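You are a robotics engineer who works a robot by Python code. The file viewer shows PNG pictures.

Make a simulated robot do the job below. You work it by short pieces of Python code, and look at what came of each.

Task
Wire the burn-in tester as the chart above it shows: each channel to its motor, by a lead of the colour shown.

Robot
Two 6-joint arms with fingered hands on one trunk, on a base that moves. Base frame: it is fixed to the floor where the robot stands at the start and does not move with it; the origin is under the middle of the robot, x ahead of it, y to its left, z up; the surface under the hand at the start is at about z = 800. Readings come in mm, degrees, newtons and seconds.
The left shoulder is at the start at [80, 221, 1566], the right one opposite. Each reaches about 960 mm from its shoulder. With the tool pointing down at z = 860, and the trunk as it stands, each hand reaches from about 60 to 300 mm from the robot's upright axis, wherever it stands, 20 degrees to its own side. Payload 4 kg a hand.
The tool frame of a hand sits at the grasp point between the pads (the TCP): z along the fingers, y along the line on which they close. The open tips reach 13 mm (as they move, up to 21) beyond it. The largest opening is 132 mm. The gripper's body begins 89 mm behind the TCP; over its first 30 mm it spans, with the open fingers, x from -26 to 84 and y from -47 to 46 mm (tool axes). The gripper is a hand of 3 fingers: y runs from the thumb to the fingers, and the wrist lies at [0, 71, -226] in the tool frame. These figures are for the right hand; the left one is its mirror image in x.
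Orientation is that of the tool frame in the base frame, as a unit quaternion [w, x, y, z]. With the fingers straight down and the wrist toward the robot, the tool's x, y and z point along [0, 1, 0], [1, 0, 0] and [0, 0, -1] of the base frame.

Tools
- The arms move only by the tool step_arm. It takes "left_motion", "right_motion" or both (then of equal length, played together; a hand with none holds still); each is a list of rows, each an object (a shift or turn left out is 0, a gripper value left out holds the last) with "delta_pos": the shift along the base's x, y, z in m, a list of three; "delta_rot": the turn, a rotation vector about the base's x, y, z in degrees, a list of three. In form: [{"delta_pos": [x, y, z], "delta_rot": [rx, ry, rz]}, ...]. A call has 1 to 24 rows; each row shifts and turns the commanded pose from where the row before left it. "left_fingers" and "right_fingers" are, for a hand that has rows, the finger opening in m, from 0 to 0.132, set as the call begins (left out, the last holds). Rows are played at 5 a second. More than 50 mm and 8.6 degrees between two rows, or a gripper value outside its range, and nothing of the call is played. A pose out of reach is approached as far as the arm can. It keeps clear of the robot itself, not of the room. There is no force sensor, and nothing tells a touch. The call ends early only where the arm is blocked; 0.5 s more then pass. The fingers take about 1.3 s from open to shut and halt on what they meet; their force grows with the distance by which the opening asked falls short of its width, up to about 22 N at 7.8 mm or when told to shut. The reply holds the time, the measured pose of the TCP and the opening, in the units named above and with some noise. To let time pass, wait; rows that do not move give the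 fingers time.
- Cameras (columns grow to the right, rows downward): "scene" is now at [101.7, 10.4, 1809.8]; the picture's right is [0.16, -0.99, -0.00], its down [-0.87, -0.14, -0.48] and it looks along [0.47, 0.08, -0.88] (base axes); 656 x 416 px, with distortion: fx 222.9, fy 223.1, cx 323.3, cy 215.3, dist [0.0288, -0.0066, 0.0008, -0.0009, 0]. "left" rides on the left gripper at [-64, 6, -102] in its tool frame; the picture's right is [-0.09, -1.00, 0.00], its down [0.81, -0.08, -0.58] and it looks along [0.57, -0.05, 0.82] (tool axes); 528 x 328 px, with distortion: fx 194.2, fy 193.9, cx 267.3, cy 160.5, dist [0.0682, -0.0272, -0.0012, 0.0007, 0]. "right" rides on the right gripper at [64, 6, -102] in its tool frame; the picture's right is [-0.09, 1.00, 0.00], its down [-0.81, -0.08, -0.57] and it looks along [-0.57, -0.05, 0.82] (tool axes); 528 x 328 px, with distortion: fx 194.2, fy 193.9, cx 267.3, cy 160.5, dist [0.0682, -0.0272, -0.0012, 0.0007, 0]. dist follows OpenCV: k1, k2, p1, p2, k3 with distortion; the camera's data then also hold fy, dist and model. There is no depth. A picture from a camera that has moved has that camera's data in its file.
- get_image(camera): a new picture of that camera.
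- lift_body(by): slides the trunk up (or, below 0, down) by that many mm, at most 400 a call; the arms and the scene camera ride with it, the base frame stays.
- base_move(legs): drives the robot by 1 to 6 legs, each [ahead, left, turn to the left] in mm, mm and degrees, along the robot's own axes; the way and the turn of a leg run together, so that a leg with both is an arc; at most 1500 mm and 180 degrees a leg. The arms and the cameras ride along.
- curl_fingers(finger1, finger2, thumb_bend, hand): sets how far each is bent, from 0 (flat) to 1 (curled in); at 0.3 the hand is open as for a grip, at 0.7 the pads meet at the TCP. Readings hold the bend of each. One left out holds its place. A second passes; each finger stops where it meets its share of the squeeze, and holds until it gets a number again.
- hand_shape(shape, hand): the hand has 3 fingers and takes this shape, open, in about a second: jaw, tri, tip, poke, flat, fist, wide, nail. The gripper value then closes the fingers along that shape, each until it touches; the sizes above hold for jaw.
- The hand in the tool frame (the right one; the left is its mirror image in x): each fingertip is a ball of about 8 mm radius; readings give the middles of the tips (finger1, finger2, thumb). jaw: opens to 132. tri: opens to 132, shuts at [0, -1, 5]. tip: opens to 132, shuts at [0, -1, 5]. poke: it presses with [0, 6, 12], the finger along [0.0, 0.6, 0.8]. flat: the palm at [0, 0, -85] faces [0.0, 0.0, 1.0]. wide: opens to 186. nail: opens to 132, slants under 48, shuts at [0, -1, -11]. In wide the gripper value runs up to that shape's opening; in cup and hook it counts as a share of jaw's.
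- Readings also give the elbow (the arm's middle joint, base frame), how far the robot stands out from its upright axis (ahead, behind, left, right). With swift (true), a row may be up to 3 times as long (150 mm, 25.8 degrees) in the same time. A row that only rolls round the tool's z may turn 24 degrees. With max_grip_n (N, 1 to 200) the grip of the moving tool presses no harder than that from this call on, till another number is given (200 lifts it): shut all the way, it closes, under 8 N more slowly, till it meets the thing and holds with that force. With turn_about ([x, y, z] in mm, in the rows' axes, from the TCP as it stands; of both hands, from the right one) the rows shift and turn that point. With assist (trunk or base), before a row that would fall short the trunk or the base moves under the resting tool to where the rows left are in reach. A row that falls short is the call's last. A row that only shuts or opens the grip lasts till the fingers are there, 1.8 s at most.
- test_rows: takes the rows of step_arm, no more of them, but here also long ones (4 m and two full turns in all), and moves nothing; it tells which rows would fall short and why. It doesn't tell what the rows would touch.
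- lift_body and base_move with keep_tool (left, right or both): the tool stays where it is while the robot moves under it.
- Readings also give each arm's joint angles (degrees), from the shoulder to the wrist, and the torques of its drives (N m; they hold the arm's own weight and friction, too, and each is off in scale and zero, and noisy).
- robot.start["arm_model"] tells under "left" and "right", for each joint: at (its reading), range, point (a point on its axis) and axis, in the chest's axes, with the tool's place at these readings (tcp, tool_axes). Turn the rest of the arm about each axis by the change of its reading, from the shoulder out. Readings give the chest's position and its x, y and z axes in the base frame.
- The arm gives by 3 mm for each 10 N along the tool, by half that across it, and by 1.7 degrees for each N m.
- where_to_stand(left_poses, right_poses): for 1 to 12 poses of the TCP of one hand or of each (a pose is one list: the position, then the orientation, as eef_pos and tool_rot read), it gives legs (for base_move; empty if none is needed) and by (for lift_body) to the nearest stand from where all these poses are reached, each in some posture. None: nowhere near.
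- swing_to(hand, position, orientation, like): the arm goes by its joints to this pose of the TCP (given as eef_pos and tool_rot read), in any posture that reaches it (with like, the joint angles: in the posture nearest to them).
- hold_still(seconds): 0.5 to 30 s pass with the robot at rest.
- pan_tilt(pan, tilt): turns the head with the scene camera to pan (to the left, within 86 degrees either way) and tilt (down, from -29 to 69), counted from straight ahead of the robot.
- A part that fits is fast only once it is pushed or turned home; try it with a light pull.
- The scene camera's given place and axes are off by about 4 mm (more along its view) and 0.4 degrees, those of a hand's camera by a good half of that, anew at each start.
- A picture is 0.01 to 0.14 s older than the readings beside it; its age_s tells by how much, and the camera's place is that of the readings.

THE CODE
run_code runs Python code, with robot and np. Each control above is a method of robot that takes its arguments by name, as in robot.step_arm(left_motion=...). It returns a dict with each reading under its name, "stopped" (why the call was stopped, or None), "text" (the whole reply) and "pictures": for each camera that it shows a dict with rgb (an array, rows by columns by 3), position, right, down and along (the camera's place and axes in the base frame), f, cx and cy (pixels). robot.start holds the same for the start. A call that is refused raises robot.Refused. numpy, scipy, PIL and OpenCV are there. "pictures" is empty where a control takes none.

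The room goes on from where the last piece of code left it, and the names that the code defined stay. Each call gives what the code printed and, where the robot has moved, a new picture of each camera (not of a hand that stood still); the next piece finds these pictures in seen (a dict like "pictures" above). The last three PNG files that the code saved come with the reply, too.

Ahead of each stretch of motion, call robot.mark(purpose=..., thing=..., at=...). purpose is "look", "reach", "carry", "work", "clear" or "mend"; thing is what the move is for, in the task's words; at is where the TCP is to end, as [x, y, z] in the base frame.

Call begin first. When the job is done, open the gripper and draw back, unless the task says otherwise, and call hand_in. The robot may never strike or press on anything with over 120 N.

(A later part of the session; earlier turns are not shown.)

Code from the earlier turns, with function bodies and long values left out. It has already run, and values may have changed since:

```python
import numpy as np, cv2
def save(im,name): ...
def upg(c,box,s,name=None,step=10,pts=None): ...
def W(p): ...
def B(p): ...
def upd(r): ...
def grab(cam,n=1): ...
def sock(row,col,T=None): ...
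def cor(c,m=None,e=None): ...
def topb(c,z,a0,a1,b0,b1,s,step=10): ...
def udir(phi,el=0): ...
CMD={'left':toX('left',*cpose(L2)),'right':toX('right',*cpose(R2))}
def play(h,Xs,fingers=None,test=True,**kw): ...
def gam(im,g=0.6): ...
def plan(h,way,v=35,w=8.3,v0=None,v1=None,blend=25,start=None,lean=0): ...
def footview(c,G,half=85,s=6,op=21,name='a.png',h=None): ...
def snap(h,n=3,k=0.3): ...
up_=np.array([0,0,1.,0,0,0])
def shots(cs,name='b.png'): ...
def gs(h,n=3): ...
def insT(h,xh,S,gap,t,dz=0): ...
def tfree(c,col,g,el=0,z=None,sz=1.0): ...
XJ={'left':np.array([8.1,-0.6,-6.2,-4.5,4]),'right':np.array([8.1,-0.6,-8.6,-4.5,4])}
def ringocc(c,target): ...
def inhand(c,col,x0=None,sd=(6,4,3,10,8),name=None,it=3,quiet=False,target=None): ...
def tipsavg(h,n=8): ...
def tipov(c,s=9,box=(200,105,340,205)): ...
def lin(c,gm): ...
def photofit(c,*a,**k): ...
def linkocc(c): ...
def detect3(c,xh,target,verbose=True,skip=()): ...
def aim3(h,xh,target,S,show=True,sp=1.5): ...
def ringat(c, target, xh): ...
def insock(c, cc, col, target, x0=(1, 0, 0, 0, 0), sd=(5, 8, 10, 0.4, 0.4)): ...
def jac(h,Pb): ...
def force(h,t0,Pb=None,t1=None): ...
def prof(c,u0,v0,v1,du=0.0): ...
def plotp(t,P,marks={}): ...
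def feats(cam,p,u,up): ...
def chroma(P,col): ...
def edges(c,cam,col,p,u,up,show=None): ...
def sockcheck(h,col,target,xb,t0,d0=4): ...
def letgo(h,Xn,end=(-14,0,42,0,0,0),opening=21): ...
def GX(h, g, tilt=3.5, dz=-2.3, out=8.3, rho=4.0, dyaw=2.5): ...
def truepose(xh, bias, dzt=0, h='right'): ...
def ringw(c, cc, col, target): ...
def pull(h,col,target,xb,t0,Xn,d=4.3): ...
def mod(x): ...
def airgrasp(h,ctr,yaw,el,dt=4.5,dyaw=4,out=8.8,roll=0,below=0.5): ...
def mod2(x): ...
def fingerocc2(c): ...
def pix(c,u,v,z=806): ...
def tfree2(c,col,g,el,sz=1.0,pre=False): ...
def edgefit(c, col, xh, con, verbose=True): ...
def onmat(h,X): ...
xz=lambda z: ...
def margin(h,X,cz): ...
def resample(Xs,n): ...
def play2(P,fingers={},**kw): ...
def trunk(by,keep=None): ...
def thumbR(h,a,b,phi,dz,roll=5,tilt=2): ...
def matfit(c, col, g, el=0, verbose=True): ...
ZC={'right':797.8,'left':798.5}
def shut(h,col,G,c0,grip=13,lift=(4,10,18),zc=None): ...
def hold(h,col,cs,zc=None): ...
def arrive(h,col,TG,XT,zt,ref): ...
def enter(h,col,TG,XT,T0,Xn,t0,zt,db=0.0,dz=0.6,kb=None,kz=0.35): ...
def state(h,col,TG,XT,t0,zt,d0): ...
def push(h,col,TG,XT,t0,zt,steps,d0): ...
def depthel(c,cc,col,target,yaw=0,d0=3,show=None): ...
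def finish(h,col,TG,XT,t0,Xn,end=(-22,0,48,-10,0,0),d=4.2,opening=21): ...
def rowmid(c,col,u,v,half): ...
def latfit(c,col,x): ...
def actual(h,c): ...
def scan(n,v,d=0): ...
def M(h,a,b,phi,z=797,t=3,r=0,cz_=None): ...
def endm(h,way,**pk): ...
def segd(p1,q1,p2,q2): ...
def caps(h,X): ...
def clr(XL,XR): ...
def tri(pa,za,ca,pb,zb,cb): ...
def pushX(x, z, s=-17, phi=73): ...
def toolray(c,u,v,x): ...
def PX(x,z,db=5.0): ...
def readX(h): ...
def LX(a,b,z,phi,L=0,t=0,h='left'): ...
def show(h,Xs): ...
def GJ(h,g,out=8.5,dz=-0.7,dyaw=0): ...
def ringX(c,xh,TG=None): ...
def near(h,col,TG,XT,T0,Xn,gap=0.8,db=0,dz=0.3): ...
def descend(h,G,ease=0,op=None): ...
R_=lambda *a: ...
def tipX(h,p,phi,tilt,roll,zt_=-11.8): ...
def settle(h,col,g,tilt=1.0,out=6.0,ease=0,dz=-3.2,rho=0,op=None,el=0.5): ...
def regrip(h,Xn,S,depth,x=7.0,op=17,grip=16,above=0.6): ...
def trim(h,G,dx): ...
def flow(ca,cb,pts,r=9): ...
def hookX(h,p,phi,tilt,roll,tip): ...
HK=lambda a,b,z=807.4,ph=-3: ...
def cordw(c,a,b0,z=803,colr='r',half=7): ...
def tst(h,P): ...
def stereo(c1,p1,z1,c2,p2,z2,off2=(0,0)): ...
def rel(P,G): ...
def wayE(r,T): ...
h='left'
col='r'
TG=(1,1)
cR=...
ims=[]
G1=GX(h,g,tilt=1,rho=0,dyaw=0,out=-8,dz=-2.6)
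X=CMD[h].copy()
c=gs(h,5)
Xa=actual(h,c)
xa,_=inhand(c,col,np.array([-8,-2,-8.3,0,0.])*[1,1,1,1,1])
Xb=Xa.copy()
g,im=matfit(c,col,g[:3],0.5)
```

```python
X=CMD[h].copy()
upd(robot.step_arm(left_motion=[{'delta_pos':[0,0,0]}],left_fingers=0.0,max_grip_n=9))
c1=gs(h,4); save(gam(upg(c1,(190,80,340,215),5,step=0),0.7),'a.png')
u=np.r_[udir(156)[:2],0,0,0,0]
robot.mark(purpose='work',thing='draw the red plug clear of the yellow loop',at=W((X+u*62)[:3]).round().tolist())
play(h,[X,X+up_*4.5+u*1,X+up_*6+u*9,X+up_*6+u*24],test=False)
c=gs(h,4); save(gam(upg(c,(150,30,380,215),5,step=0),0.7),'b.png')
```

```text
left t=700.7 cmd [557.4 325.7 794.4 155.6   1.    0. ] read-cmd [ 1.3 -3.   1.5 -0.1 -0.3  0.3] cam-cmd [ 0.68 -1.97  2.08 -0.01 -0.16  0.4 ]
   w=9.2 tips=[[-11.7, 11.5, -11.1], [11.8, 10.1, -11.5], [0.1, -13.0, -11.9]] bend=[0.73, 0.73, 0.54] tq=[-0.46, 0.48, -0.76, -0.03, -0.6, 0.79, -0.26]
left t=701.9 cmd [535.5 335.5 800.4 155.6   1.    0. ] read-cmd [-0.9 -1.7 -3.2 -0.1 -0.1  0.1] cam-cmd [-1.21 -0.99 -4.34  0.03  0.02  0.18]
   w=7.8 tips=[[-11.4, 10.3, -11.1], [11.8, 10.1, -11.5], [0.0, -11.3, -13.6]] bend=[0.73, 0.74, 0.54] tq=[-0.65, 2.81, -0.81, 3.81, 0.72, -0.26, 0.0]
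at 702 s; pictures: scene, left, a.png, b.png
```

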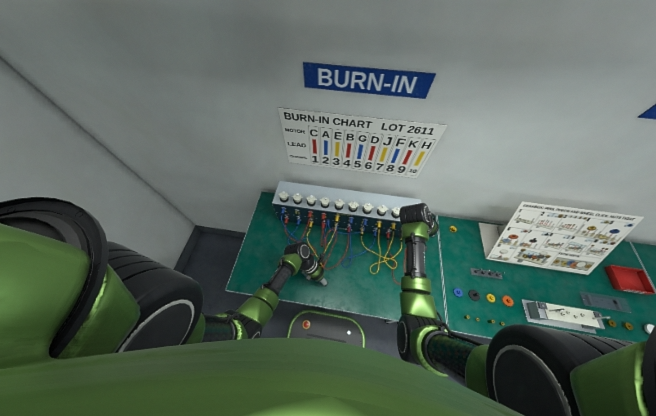

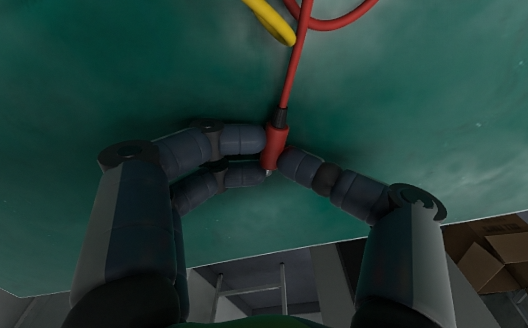

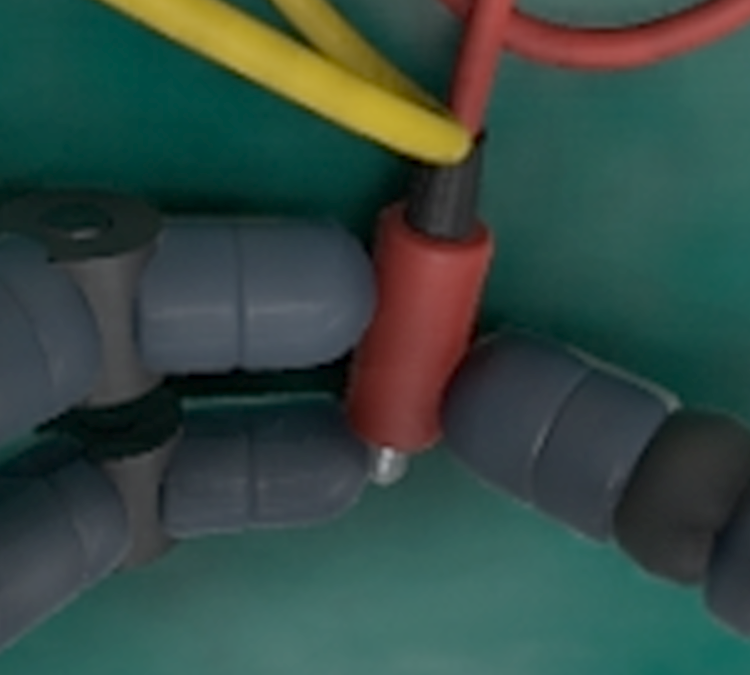

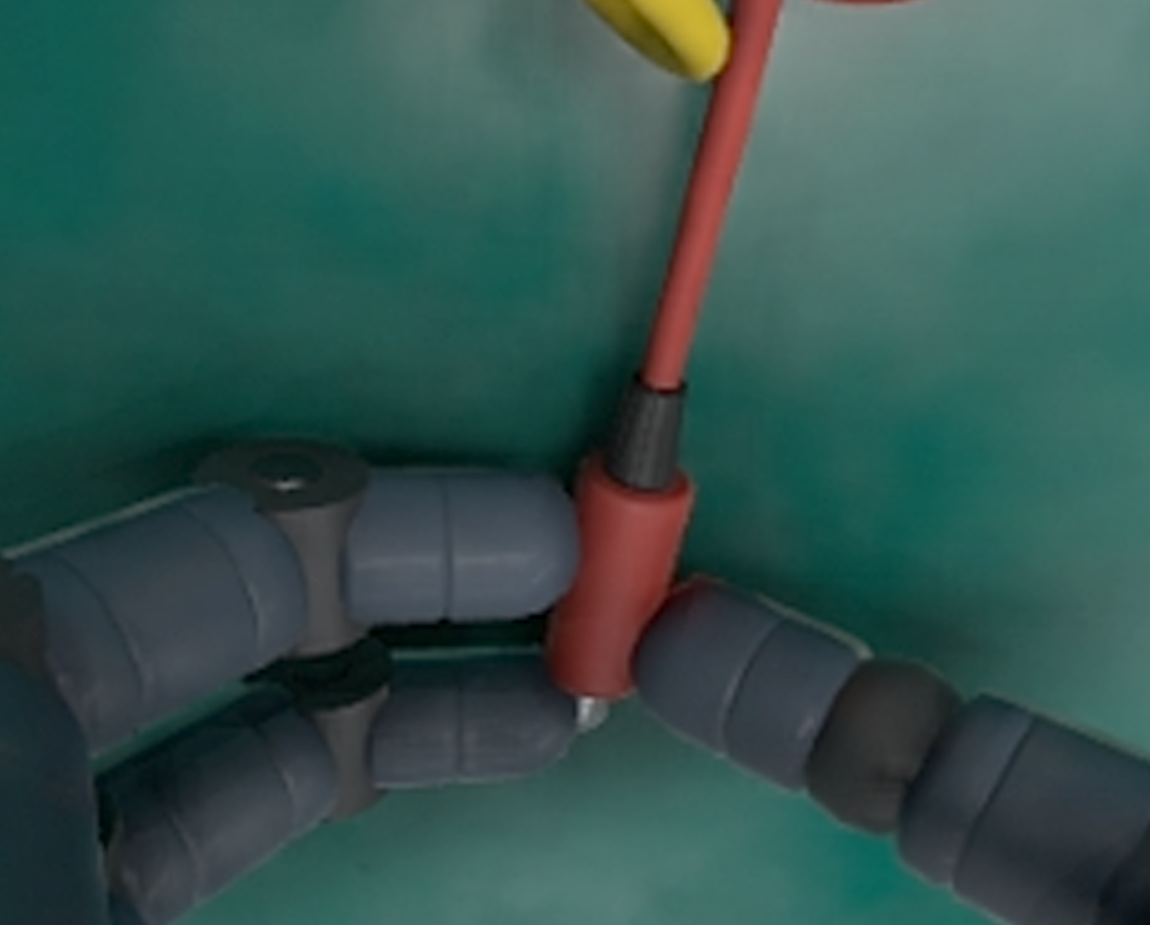

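```python
CMD[h][2]-=3.0; X=CMD[h].copy()
play(h,[X,X+u*10+up_*2,X+u*22+up_*2,X+u*28+up_*0.5],test=False)
X=CMD[h].copy()
play(h,[X,X,X+up_*4],fingers=21,test=False,max_grip_n=200)
c=snap(h,6,k=0.5); p0=X[:2]-u[:2]*8
g,im=matfit(c,col,np.r_[p0,153.],0.5); save(im,'b.png')
G=GX(h,g,tilt=1,rho=0,dyaw=3,out=5.0,dz=-3.2); print(G,CMD[h]); footview(c,G,60,8,op=21)
```

```text
left t=704.9 cmd [509.9 346.9 801.9 155.6   1.    0. ] read-cmd [ 1.3 -1.6 -2.1  0.1  0.1  0.1] cam-cmd [-0.61 -2.35 -1.45 -0.    0.09  0.21]
   w=22.1 tips=[[-11.4, 18.3, -10.9], [11.9, 18.4, -10.6], [-0.5, -22.1, -11.3]] bend=[0.7, 0.7, 0.48] tq=[-1.91, 2.1, -0.43, 3.88, 0.76, -0.17, -0.04]
on mat [517.41 341.57 152.97   3.63  -0.29] z 805.9 rms 7.3
matfit [517.   341.78 152.97 805.71   0.96] [ 0.18 -0.6   0.04]
[521.47 339.89 793.81 149.97   1.     0.  ] [509.82 345.8  801.1  155.61   1.06   0.12]
at 705 s; pictures: scene, left, b.png, a.png
```

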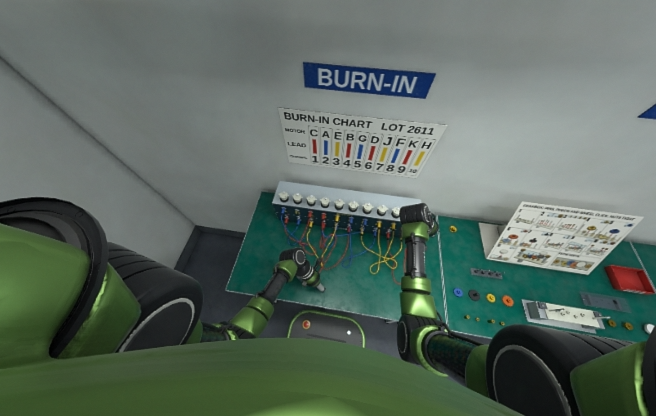

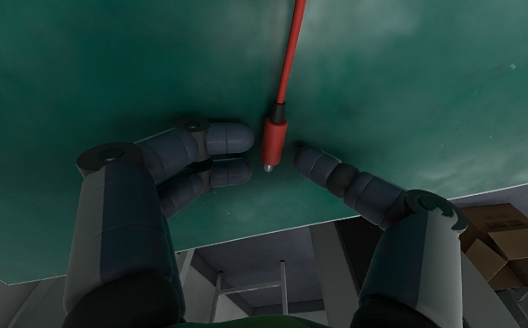

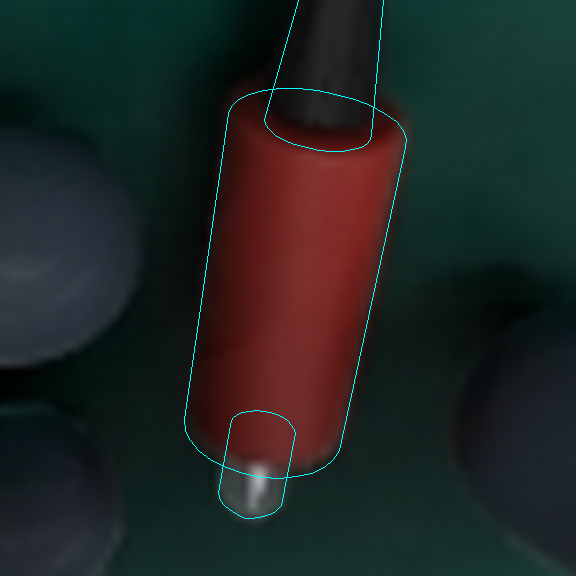

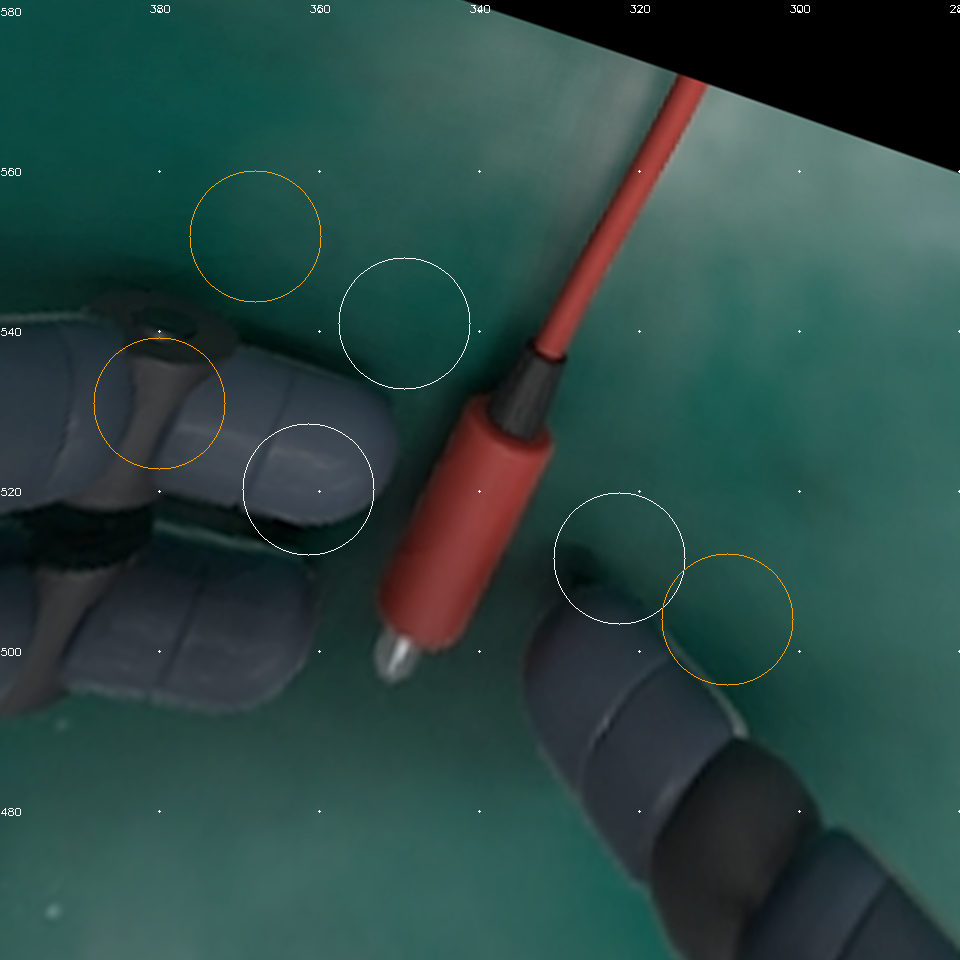

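```python
G=GX(h,g,tilt=1,rho=0,dyaw=3,out=5.2,dz=-3.0); X=CMD[h].copy()
robot.mark(purpose='reach',thing='free plug of the red lead of channel 4',at=W(G[:3]).round().tolist())
Y=G+up_*7.5
play(h,[X,(X+Y)/2+up_*0.5,Y,G+up_*4,G],test=False); c0=gs(h,4); shots((c0,))
Xa=actual(h,c0); print(Xa); xa,_=inhand(c0,col,XJ[h]); Xa[2]=0.5*(Xa[2]+797.3); x=edgefit(c0,col,xa,onmat(h,Xa))
```

```text
left t=706.4 cmd [521.6 339.8 794.  150.    1.    0. ] read-cmd [-1.2 -0.4  3.4  0.   0.1  0.4] cam-cmd [-2.55 -0.16  2.59  0.07  0.1   0.5 ]
   w=21.4 tips=[[-11.4, 18.3, -10.9], [11.9, 18.4, -10.6], [0.3, -18.9, -12.5]] bend=[0.7, 0.7, 0.48] tq=[0.34, 2.69, -0.17, 1.85, -0.19, 0.76, -0.42]
[519.1  339.63 797.3  150.04   1.1    0.5 ]
inhand [ 5.18 -0.32 -6.88 -3.83 -1.68] rms 7.0
edgefit [ 4.72 -0.32 -8.21 -3.83  1.59] tip z -7.6 [ 0.21 -0.66  0.03  0.01]
at 706 s; pictures: scene, left, b.png
```

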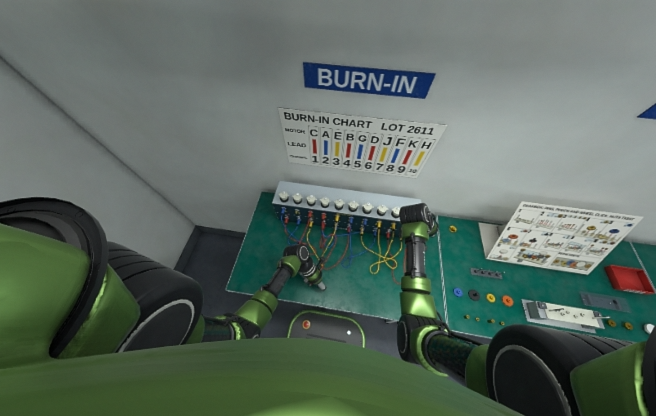

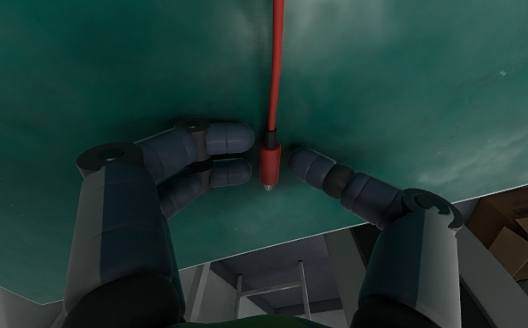

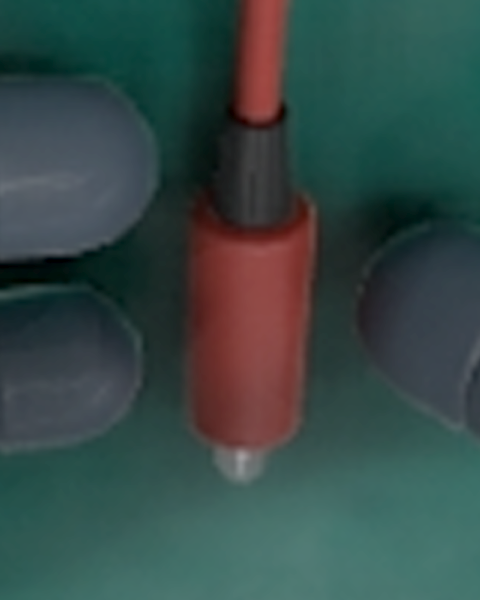

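```python
G,c0=trim(h,G,0.9)
Xa=actual(h,c0); xa,_=inhand(c0,col,XJ[h]); Xa[2]=0.5*(Xa[2]+797.3); x=edgefit(c0,col,xa,onmat(h,Xa)); shots((c0,))
```

```text
left t=707.5 cmd [522.4 339.3 794.  150.    1.    0. ] read-cmd [-1.6 -0.8  4.  -0.2 -0.   0.3] cam-cmd [-1.94  0.24  4.65 -0.1  -0.08  0.25]
   w=21.0 tips=[[-11.4, 18.3, -10.9], [11.7, 19.0, -10.8], [-0.1, -19.2, -12.4]] bend=[0.7, 0.69, 0.48] tq=[-0.49, 3.9, -0.45, 1.86, -0.15, 1.07, -0.27]
inhand [ 5.58 -0.98 -5.59 -4.11 -2.29] rms 7.1
edgefit [ 4.74 -0.98 -7.25 -4.11  1.67] tip z -6.7 [ 0.21 -0.66  0.03  0.01]
at 707 s; pictures: scene, b.png
```

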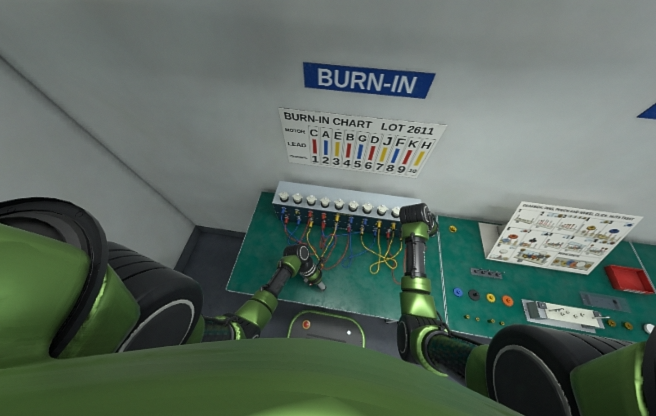

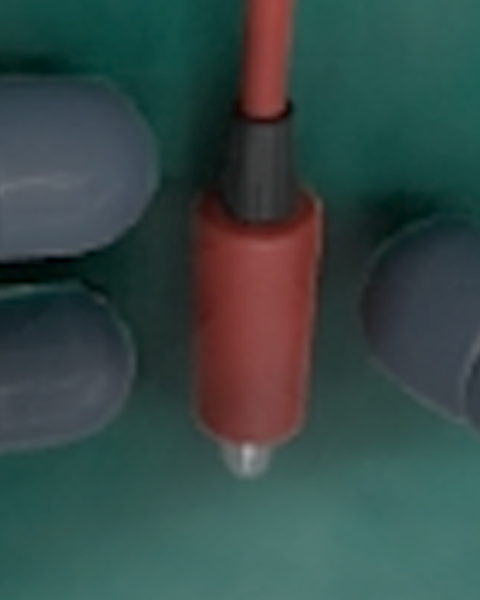

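```python
Xa=actual(h,c0); Xa[2]=797.4; x=edgefit(c0,col,xa,onmat(h,Xa))
import time; time.sleep(1.5)
c0b=gs(h,4); Xa=actual(h,c0b); Xa[2]=797.4; x=edgefit(c0b,col,xa,onmat(h,Xa)); print(XJ, ZC)
```

```text
edgefit [ 3.75 -0.98 -8.49 -4.11  3.  ] tip z -7.4 [ 0.2  -0.62  0.03  0.01]
left t=707.5 cmd [522.4 339.3 794.  150.    1.    0. ] read-cmd [-1.6 -0.8  4.  -0.2 -0.   0.3] cam-cmd [-1.94  0.24  4.65 -0.1  -0.08  0.25]
   w=21.0 tips=[[-11.4, 18.3, -10.9], [11.7, 19.0, -10.8], [-0.1, -19.2, -12.4]] bend=[0.7, 0.69, 0.48] tq=[-0.49, 3.9, -0.45, 1.86, -0.15, 1.07, -0.27]
edgefit [ 3.86 -0.98 -8.43 -4.11  2.72] tip z -7.5 [ 0.2  -0.62  0.03  0.01]
{'left': array([ 8.1, -1.2, -8. , -5.5,  3.5]), 'right': array([ 8.1, -0.6, -8.6, -4.5,  4. ])} {'right': 797.8, 'left': 797.7}
at 707 s; pictures: none, as the robot has not moved
```

```python
G,c0=trim(h,G,1.4)
Xa=actual(h,c0); print(Xa); xa,_=inhand(c0,col,XJ[h]); Xa[2]=0.5*(Xa[2]+797.3); x=edgefit(c0,col,xa,onmat(h,Xa)); Xa[2]=797.6; x=edgefit(c0,col,xa,onmat(h,Xa)); shots((c0b,c0))
```

```text
left t=708.5 cmd [523.6 338.6 794.  150.    1.    0. ] read-cmd [-1.7  0.4  5.   0.  -0.1  0. ] cam-cmd [-1.74 -0.09  4.53 -0.02 -0.01  0.22]
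   w=21.3 tips=[[-11.4, 18.3, -10.9], [11.7, 19.0, -10.8], [-0.1, -19.2, -12.4]] bend=[0.7, 0.69, 0.48] tq=[-0.46, 1.75, 0.05, 1.33, -0.11, 0.71, -0.27]
[521.9  338.54 799.24 149.95   0.99   0.22]
inhand [ 6.28 -0.86 -6.34 -4.19 -1.11] rms 6.7
edgefit [ 6.19 -0.86 -7.22 -4.19  1.42] tip z -6.7 [ 0.24 -0.75  0.04  0.01]
edgefit [ 5.47 -0.86 -8.1  -4.19  2.36] tip z -7.3 [ 0.23 -0.72  0.04  0.01]
at 708 s; pictures: scene, b.png
```

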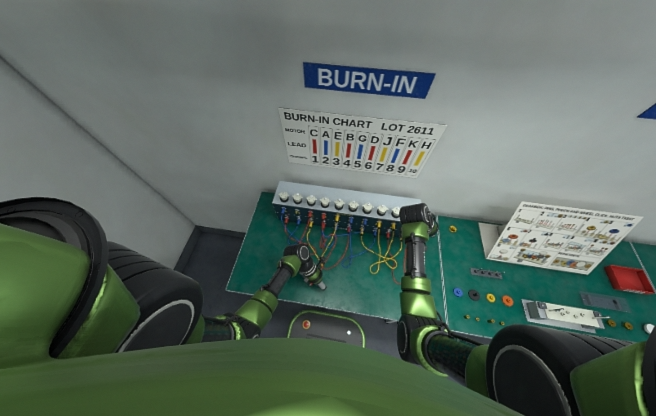

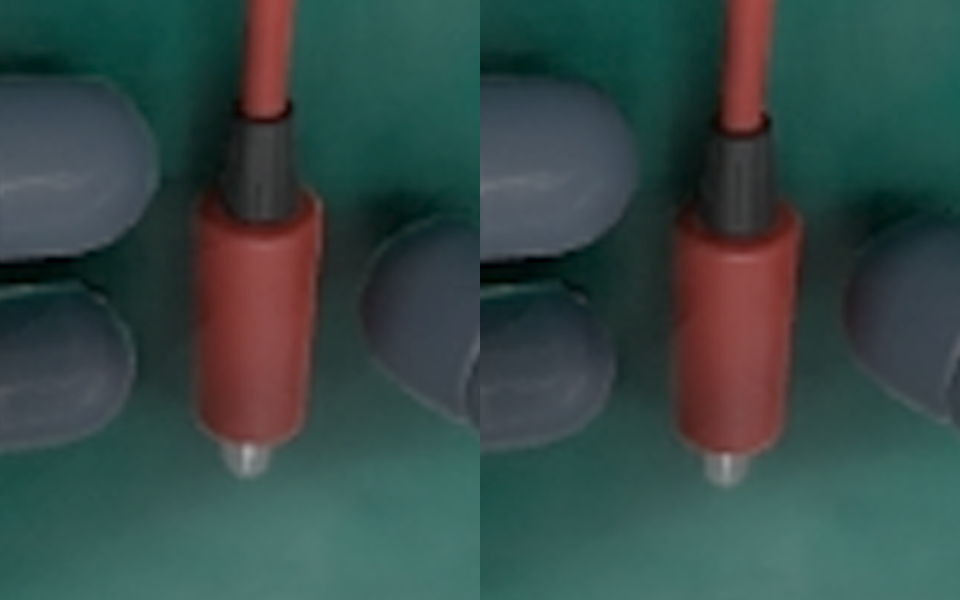

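```python
XT,zt,cs=shut(h,col,G,c0,lift=(4,10,16)); XT=latfit(cs[2],col,XT); print(XT,zt)
cs_=grab('scene',16); save(gam(upg(cs_,(275,195,365,295),11,step=0),0.7),'a.png')
```

```text
left t=709.7 cmd [523.6 338.6 794.  150.    1.    0. ] read-cmd [-0.5 -0.2  1.4  0.  -0.1 -0.2] cam-cmd [-1.43  1.26  2.04  0.16 -0.06 -0.11]
   w=8.8 tips=[[-11.0, 9.5, -11.7], [12.8, 11.7, -11.6], [0.0, -11.9, -13.3]] bend=[0.74, 0.74, 0.54] tq=[-0.69, 1.44, -0.3, 1.87, 0.43, 0.26, -0.09]
left t=710.9 cmd [523.6 338.6 810.  150.    1.    0. ] read-cmd [-1.2  0.1  0.9  0.  -0.1 -0.2] cam-cmd [-0.78  0.64  0.33  0.08  0.01 -0.05]
   w=8.8 tips=[[-11.0, 9.5, -11.7], [12.8, 11.7, -11.6], [0.0, -11.9, -13.3]] bend=[0.74, 0.74, 0.54] tq=[-0.67, 2.2, -0.62, 4.1, 0.8, -0.22, -0.06]
height read 796.8
inhand [ 7.07 -1.12 -8.03 -3.95 -1.01] rms 6.3
inhand [ 7.56 -1.16 -7.18 -3.71 -1.13] rms 6.8
edgefit [ 7.67 -1.12 -8.3  -3.95  0.24] tip z -8.2 [ 0.22 -0.73  0.06  0.01]
edgefit [ 7.33 -1.16 -8.54 -3.71  0.76] tip z -8.3 [ 0.2  -0.65  0.05 -0.01]
latfit [ 7.33 -1.36 -8.54 -4.09  0.76] widths 7.1 14.0
[ 7.33 -1.36 -8.54 -4.09  0.76] -8.635656966343129
at 711 s; pictures: scene, left, b.png, a.png
```

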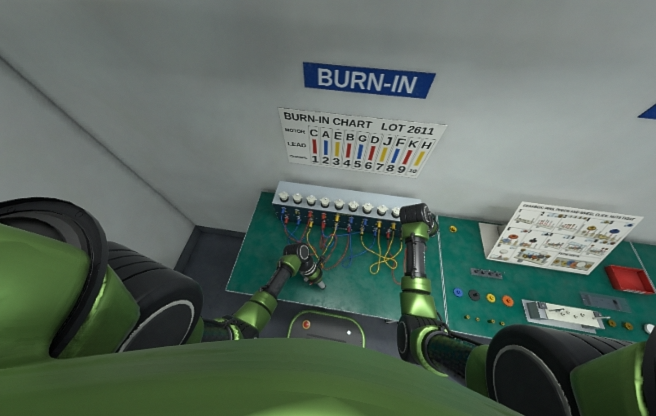

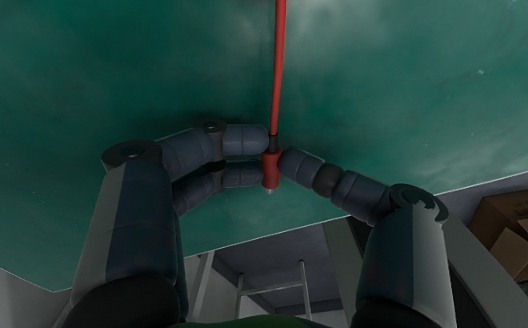

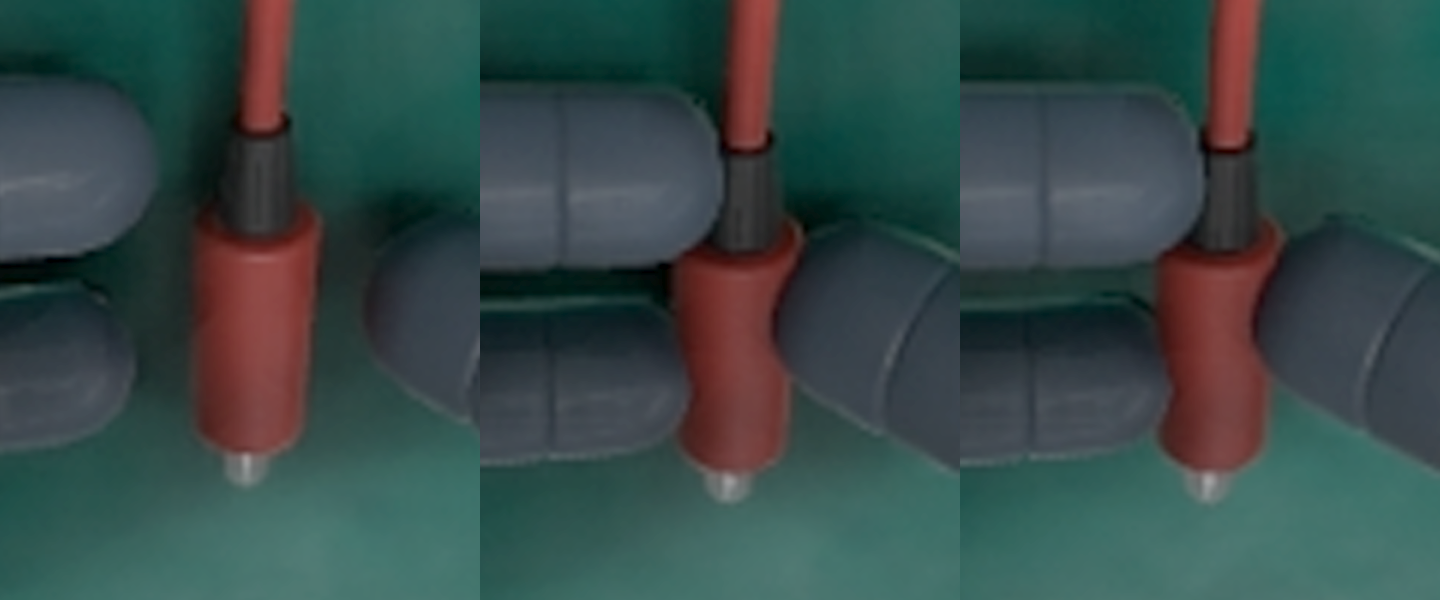

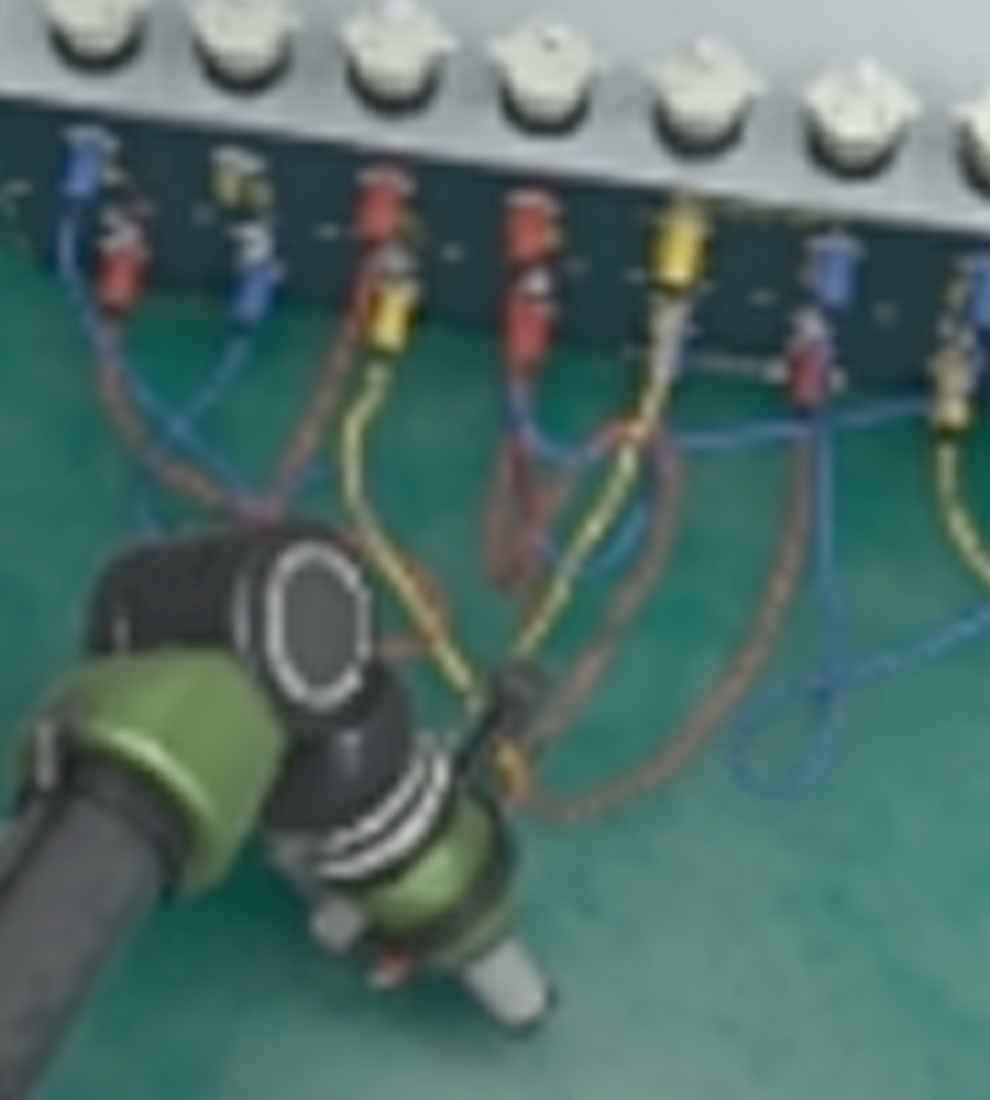

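```python
X=CMD[h].copy(); L=G+up_*3.2
robot.mark(purpose='mend',thing='grip on the red plug of channel 4',at=W(G[:3]).round().tolist())
play(h,[X,L+up_*6,L+up_*1.5,L],test=False)
G2=G+np.r_[udir(G[3])[:2]*1.7,0,0,0,0]
play(h,[L,L,L+up_*1.5,G2+up_*4.7,G2+up_*4.5,G2],fingers=20,test=False,max_grip_n=200)
G=G2; c0=gs(h,4)
Xa=actual(h,c0); print(Xa); xa,_=inhand(c0,col,XJ[h]); x=edgefit(c0,col,xa,onmat(h,Xa)); Xa[2]=798.5; x=edgefit(c0,col,xa,onmat(h,Xa)); shots((c0b,cs[0],c0))
```

```text
left t=714.1 cmd [522.2 339.5 794.  150.    1.    0. ] read-cmd [-0.3 -1.5  5.   0.   0.   0.2] cam-cmd [ 0.46 -1.47  4.11  0.02 -0.11  0.19]
   w=20.9 tips=[[-11.6, 19.1, -11.6], [11.9, 18.1, -11.0], [-0.3, -19.3, -12.0]] bend=[0.7, 0.7, 0.48] tq=[-0.42, 1.65, -0.67, 1.1, -0.45, 0.72, -0.09]
[522.63 338.02 798.82 150.     0.89   0.19]
inhand [ 6.58 -0.22 -5.96 -4.75 -1.77] rms 6.9
edgefit [ 6.65 -0.22 -6.64 -4.75  0.63] tip z -6.4 [ 0.24 -0.8   0.07  0.01]
edgefit [ 6.39 -0.22 -6.94 -4.75  1.06] tip z -6.6 [ 0.25 -0.78  0.04  0.01]
at 714 s; pictures: scene, left, b.png
```

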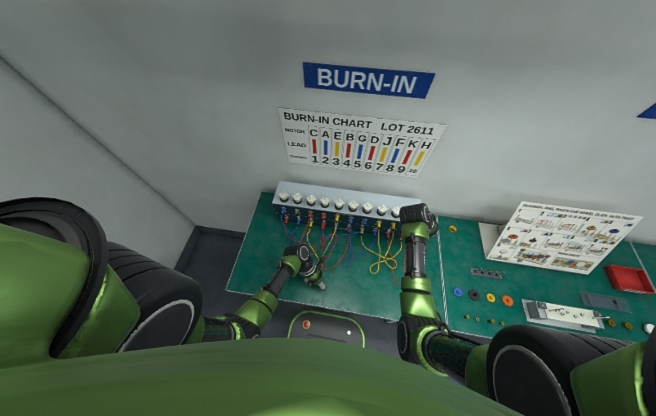

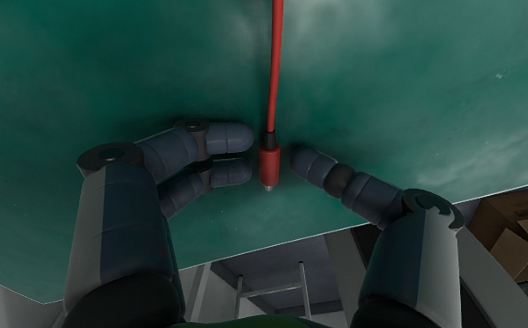

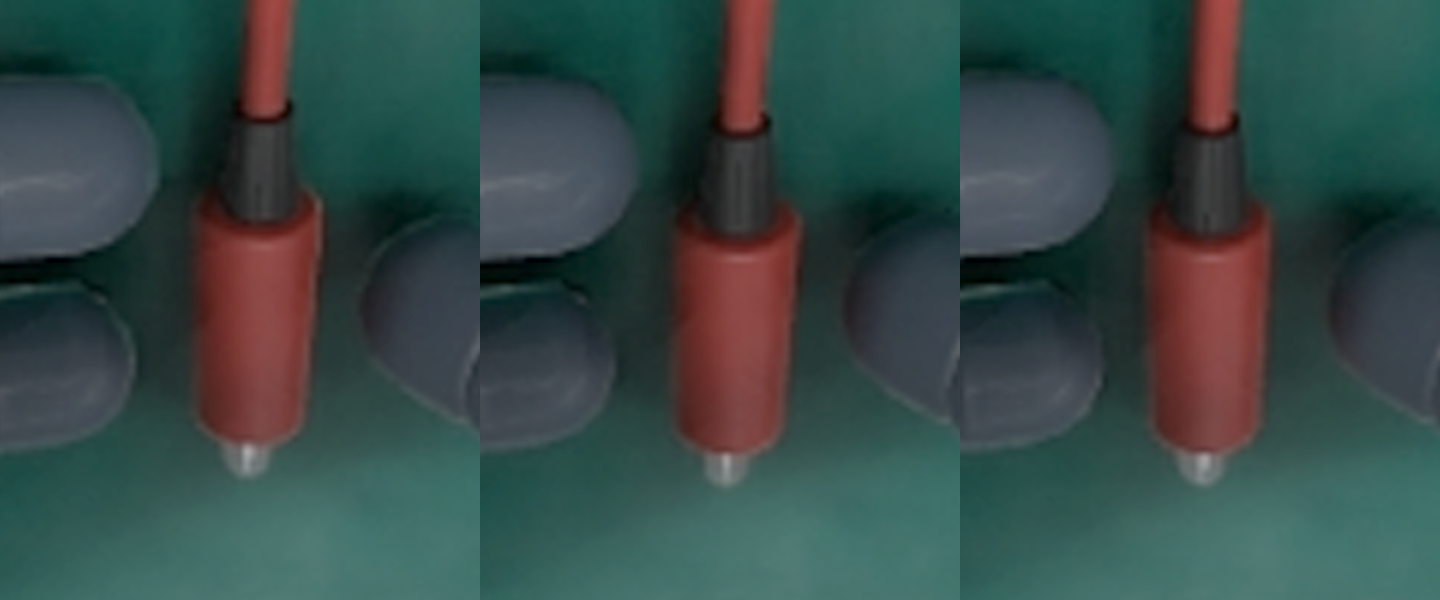

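```python
G,c0=trim(h,G,-1.6)
Xa=actual(h,c0); print(Xa); xa,_=inhand(c0,col,XJ[h]); Xa[2]=798.5; x=edgefit(c0,col,xa,onmat(h,Xa)); shots((c0b,cs[0],c0))
```

```text
left t=715.3 cmd [520.8 340.3 794.  150.    1.    0. ] read-cmd [-0.1 -0.3  3.7  0.  -0.1  0.2] cam-cmd [-0.06 -1.31  3.78 -0.01 -0.23  0.23]
   w=19.9 tips=[[-11.6, 19.1, -11.6], [11.9, 18.1, -11.0], [0.4, -18.3, -12.1]] bend=[0.7, 0.7, 0.48] tq=[-0.1, 1.45, -0.37, 0.81, -0.58, 0.43, 0.02]
[520.72 338.98 798.5  149.96   0.77   0.23]
inhand [ 4.67 -0.14 -6.95 -4.74 -0.86] rms 7.1
edgefit [ 5.29 -0.14 -6.97 -4.74  0.97] tip z -6.6 [ 0.21 -0.63  0.03  0.01]
at 715 s; pictures: scene, b.png
```

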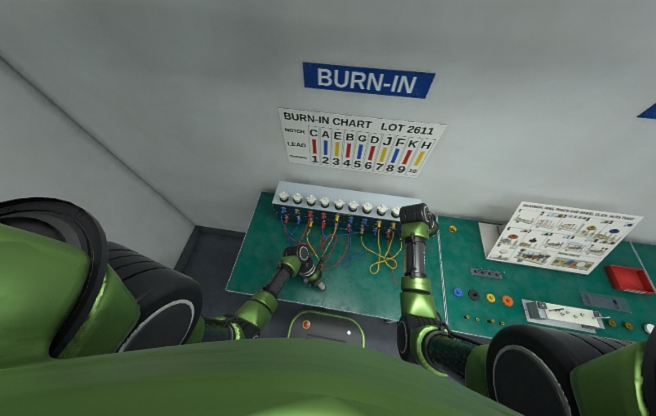

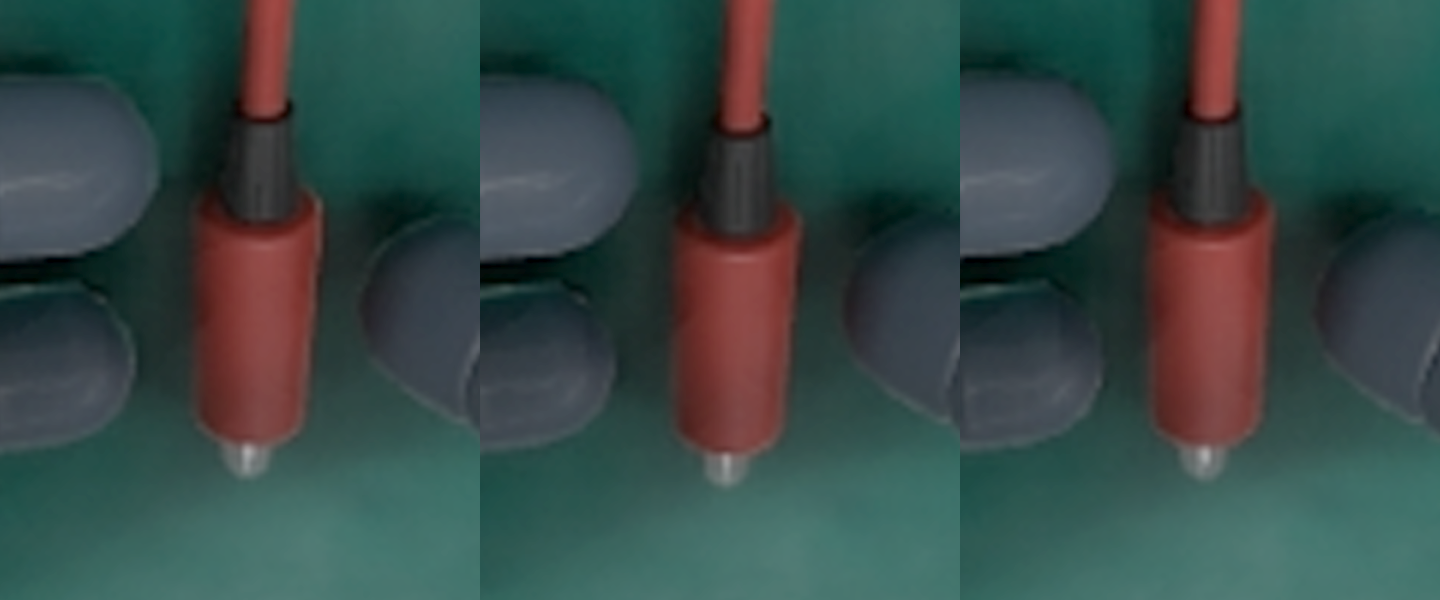

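```python
csold=cs
XT,zt,cs=shut(h,col,G,c0,lift=(4,10,16)); XT=latfit(cs[2],col,XT); print(XT,zt); shots((csold[2],cs[2]),'a.png')
```

```text
left t=716.4 cmd [520.8 340.3 794.  150.    1.    0. ] read-cmd [-0.  -0.7  2.7  0.1 -0.2 -0.1] cam-cmd [ 0.56 -0.85  2.81 -0.01 -0.09 -0.07]
   w=9.4 tips=[[-12.5, 11.6, -12.0], [11.7, 10.8, -11.4], [-0.3, -13.1, -13.4]] bend=[0.74, 0.73, 0.53] tq=[-0.97, 1.86, -0.43, 2.43, 0.13, 0.11, -0.15]
left t=717.5 cmd [520.8 340.3 810.  150.    1.    0. ] read-cmd [-1.5 -0.6 -1.   0.   0.1 -0.1] cam-cmd [-1.63  0.06 -1.03  0.08  0.06 -0.13]
   w=7.8 tips=[[-12.5, 11.3, -11.2], [11.7, 10.8, -11.4], [0.2, -11.9, -14.2]] bend=[0.73, 0.73, 0.55] tq=[-1.11, 2.31, -0.2, 4.99, 0.82, -0.22, -0.05]
height read 797.5
inhand [ 4.88 -1.14 -8.05 -5.5  -0.92] rms 7.7
inhand [ 4.45 -0.63 -8.09 -5.59  0.42] rms 7.2
edgefit [ 5.63 -1.14 -7.94 -5.5   0.26] tip z -7.8 [ 0.23 -0.78  0.07  0.01]
edgefit [ 5.15 -0.63 -8.2  -5.59  0.84] tip z -7.9 [ 0.21 -0.69  0.05 -0.01]
latfit [ 5.15 -0.85 -8.2  -5.69  0.84] widths 7.3 14.4
[ 5.15 -0.85 -8.2  -5.69  0.84] -8.26862027678533
at 717 s; pictures: scene, left, b.png, a.png
```

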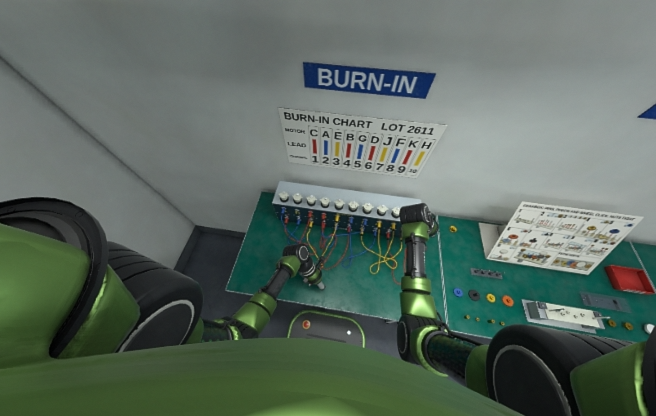

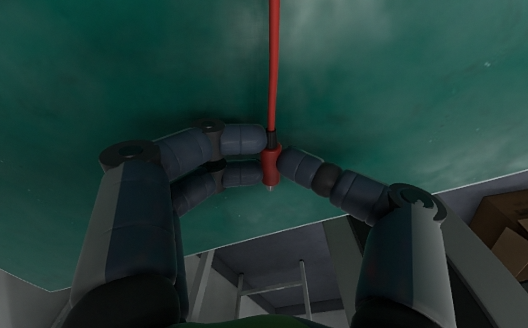

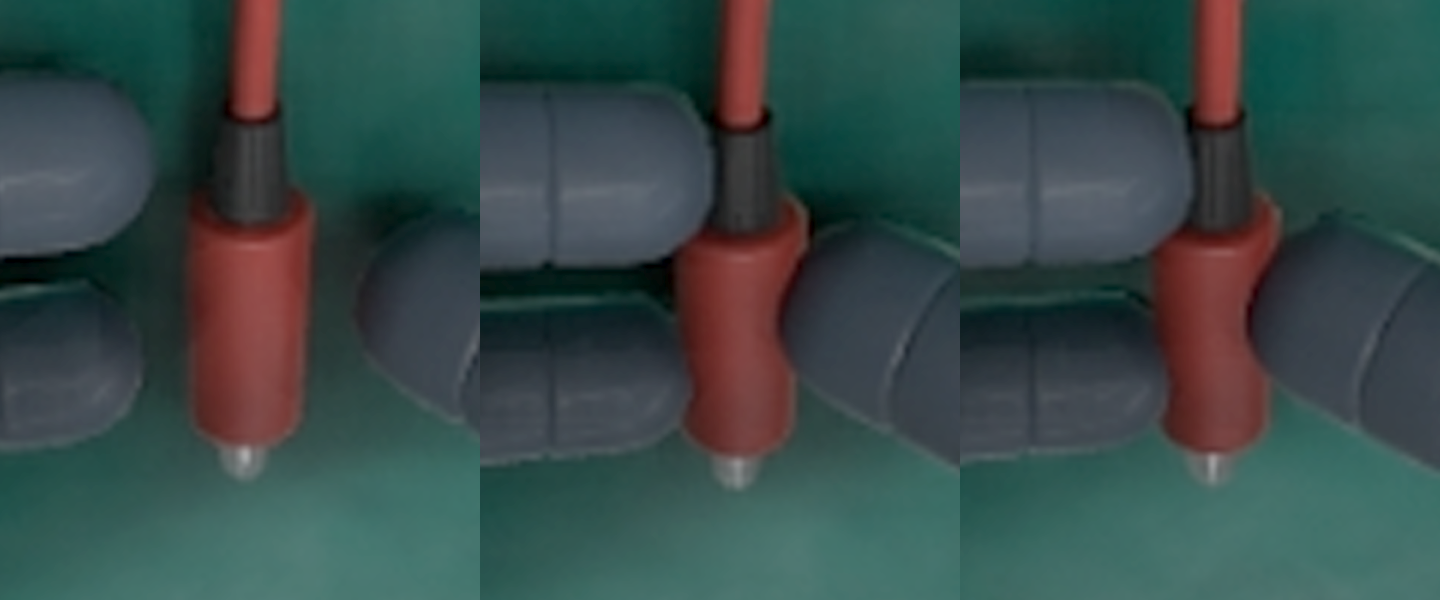

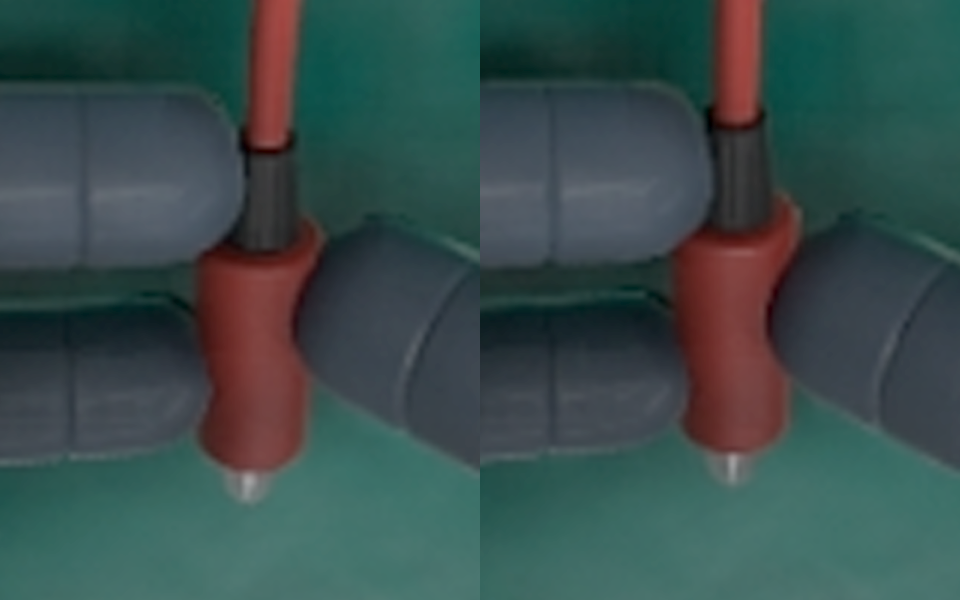

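```python
S=B(sock(*TG)); T0=2.4; F=insT(h,XT,S,5,T0,0.6); print(S,F)
way=[[488,362,822,151,1,0],LX(458,400,846,146,5,0)]
P1=plan(h,way,v=20,v0=9,v1=9,blend=30)
way2=[LX(470,455,885,112,22,0),LX(520,495,918,70,26,0),LX(595,492,934,30,14,2),[675,466,934,-1,5,0],F-[28,0,-2,0,0,0],F]
P2=plan(h,way2,v=28,v0=10,v1=7,start=P1[-1],blend=35)
if show(h,np.vstack([P1,P2[1:]])):
    robot.mark(purpose='carry',thing='red plug of channel 4 to motor B',at=W(F[:3]).round().tolist())
    play(h,P1)
    c=gs(h,4); shots((cs[2],c)); xe=edgefit(c,col,XT,xz(zt))
    cs_=grab('scene',16); save(gam(upg(cs_,(275,195,365,295),11,step=0),0.7),'a.png')
```

```text
[793.16 459.77 934.55] [762.81 459.34 926.19  -5.58   2.4    0.  ]
29 rows, margins [31, 30, 29, 28, 26, 24, 23, 21, 20, 19, 19, 18, 16, 15, 15, 15, 14, 14, 12, 12, 13, 14, 16, 18, 21, 23, 25, 26, 27, 28] err 0.0
left t=719.1 cmd [458.  400.  846.  146.   -4.9  -1.1] read-cmd [-0.4 -0.6  0.6  0.1 -0.2 -0.1] cam-cmd [-0.46 -1.06 -0.35  0.05  0.01  0.03]
   w=7.8 tips=[[-12.5, 11.3, -11.2], [12.1, 10.3, -10.8], [0.2, -11.9, -14.2]] bend=[0.73, 0.73, 0.55] tq=[-0.96, -2.36, -0.2, 3.66, 0.68, -0.1, -0.01]
edgefit [ 5.14 -0.85 -8.21 -5.69  0.69] tip z -8.0 [ 0.24 -0.8   0.06 -0.01]
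at 719 s; pictures: scene, left, b.png, a.png
```

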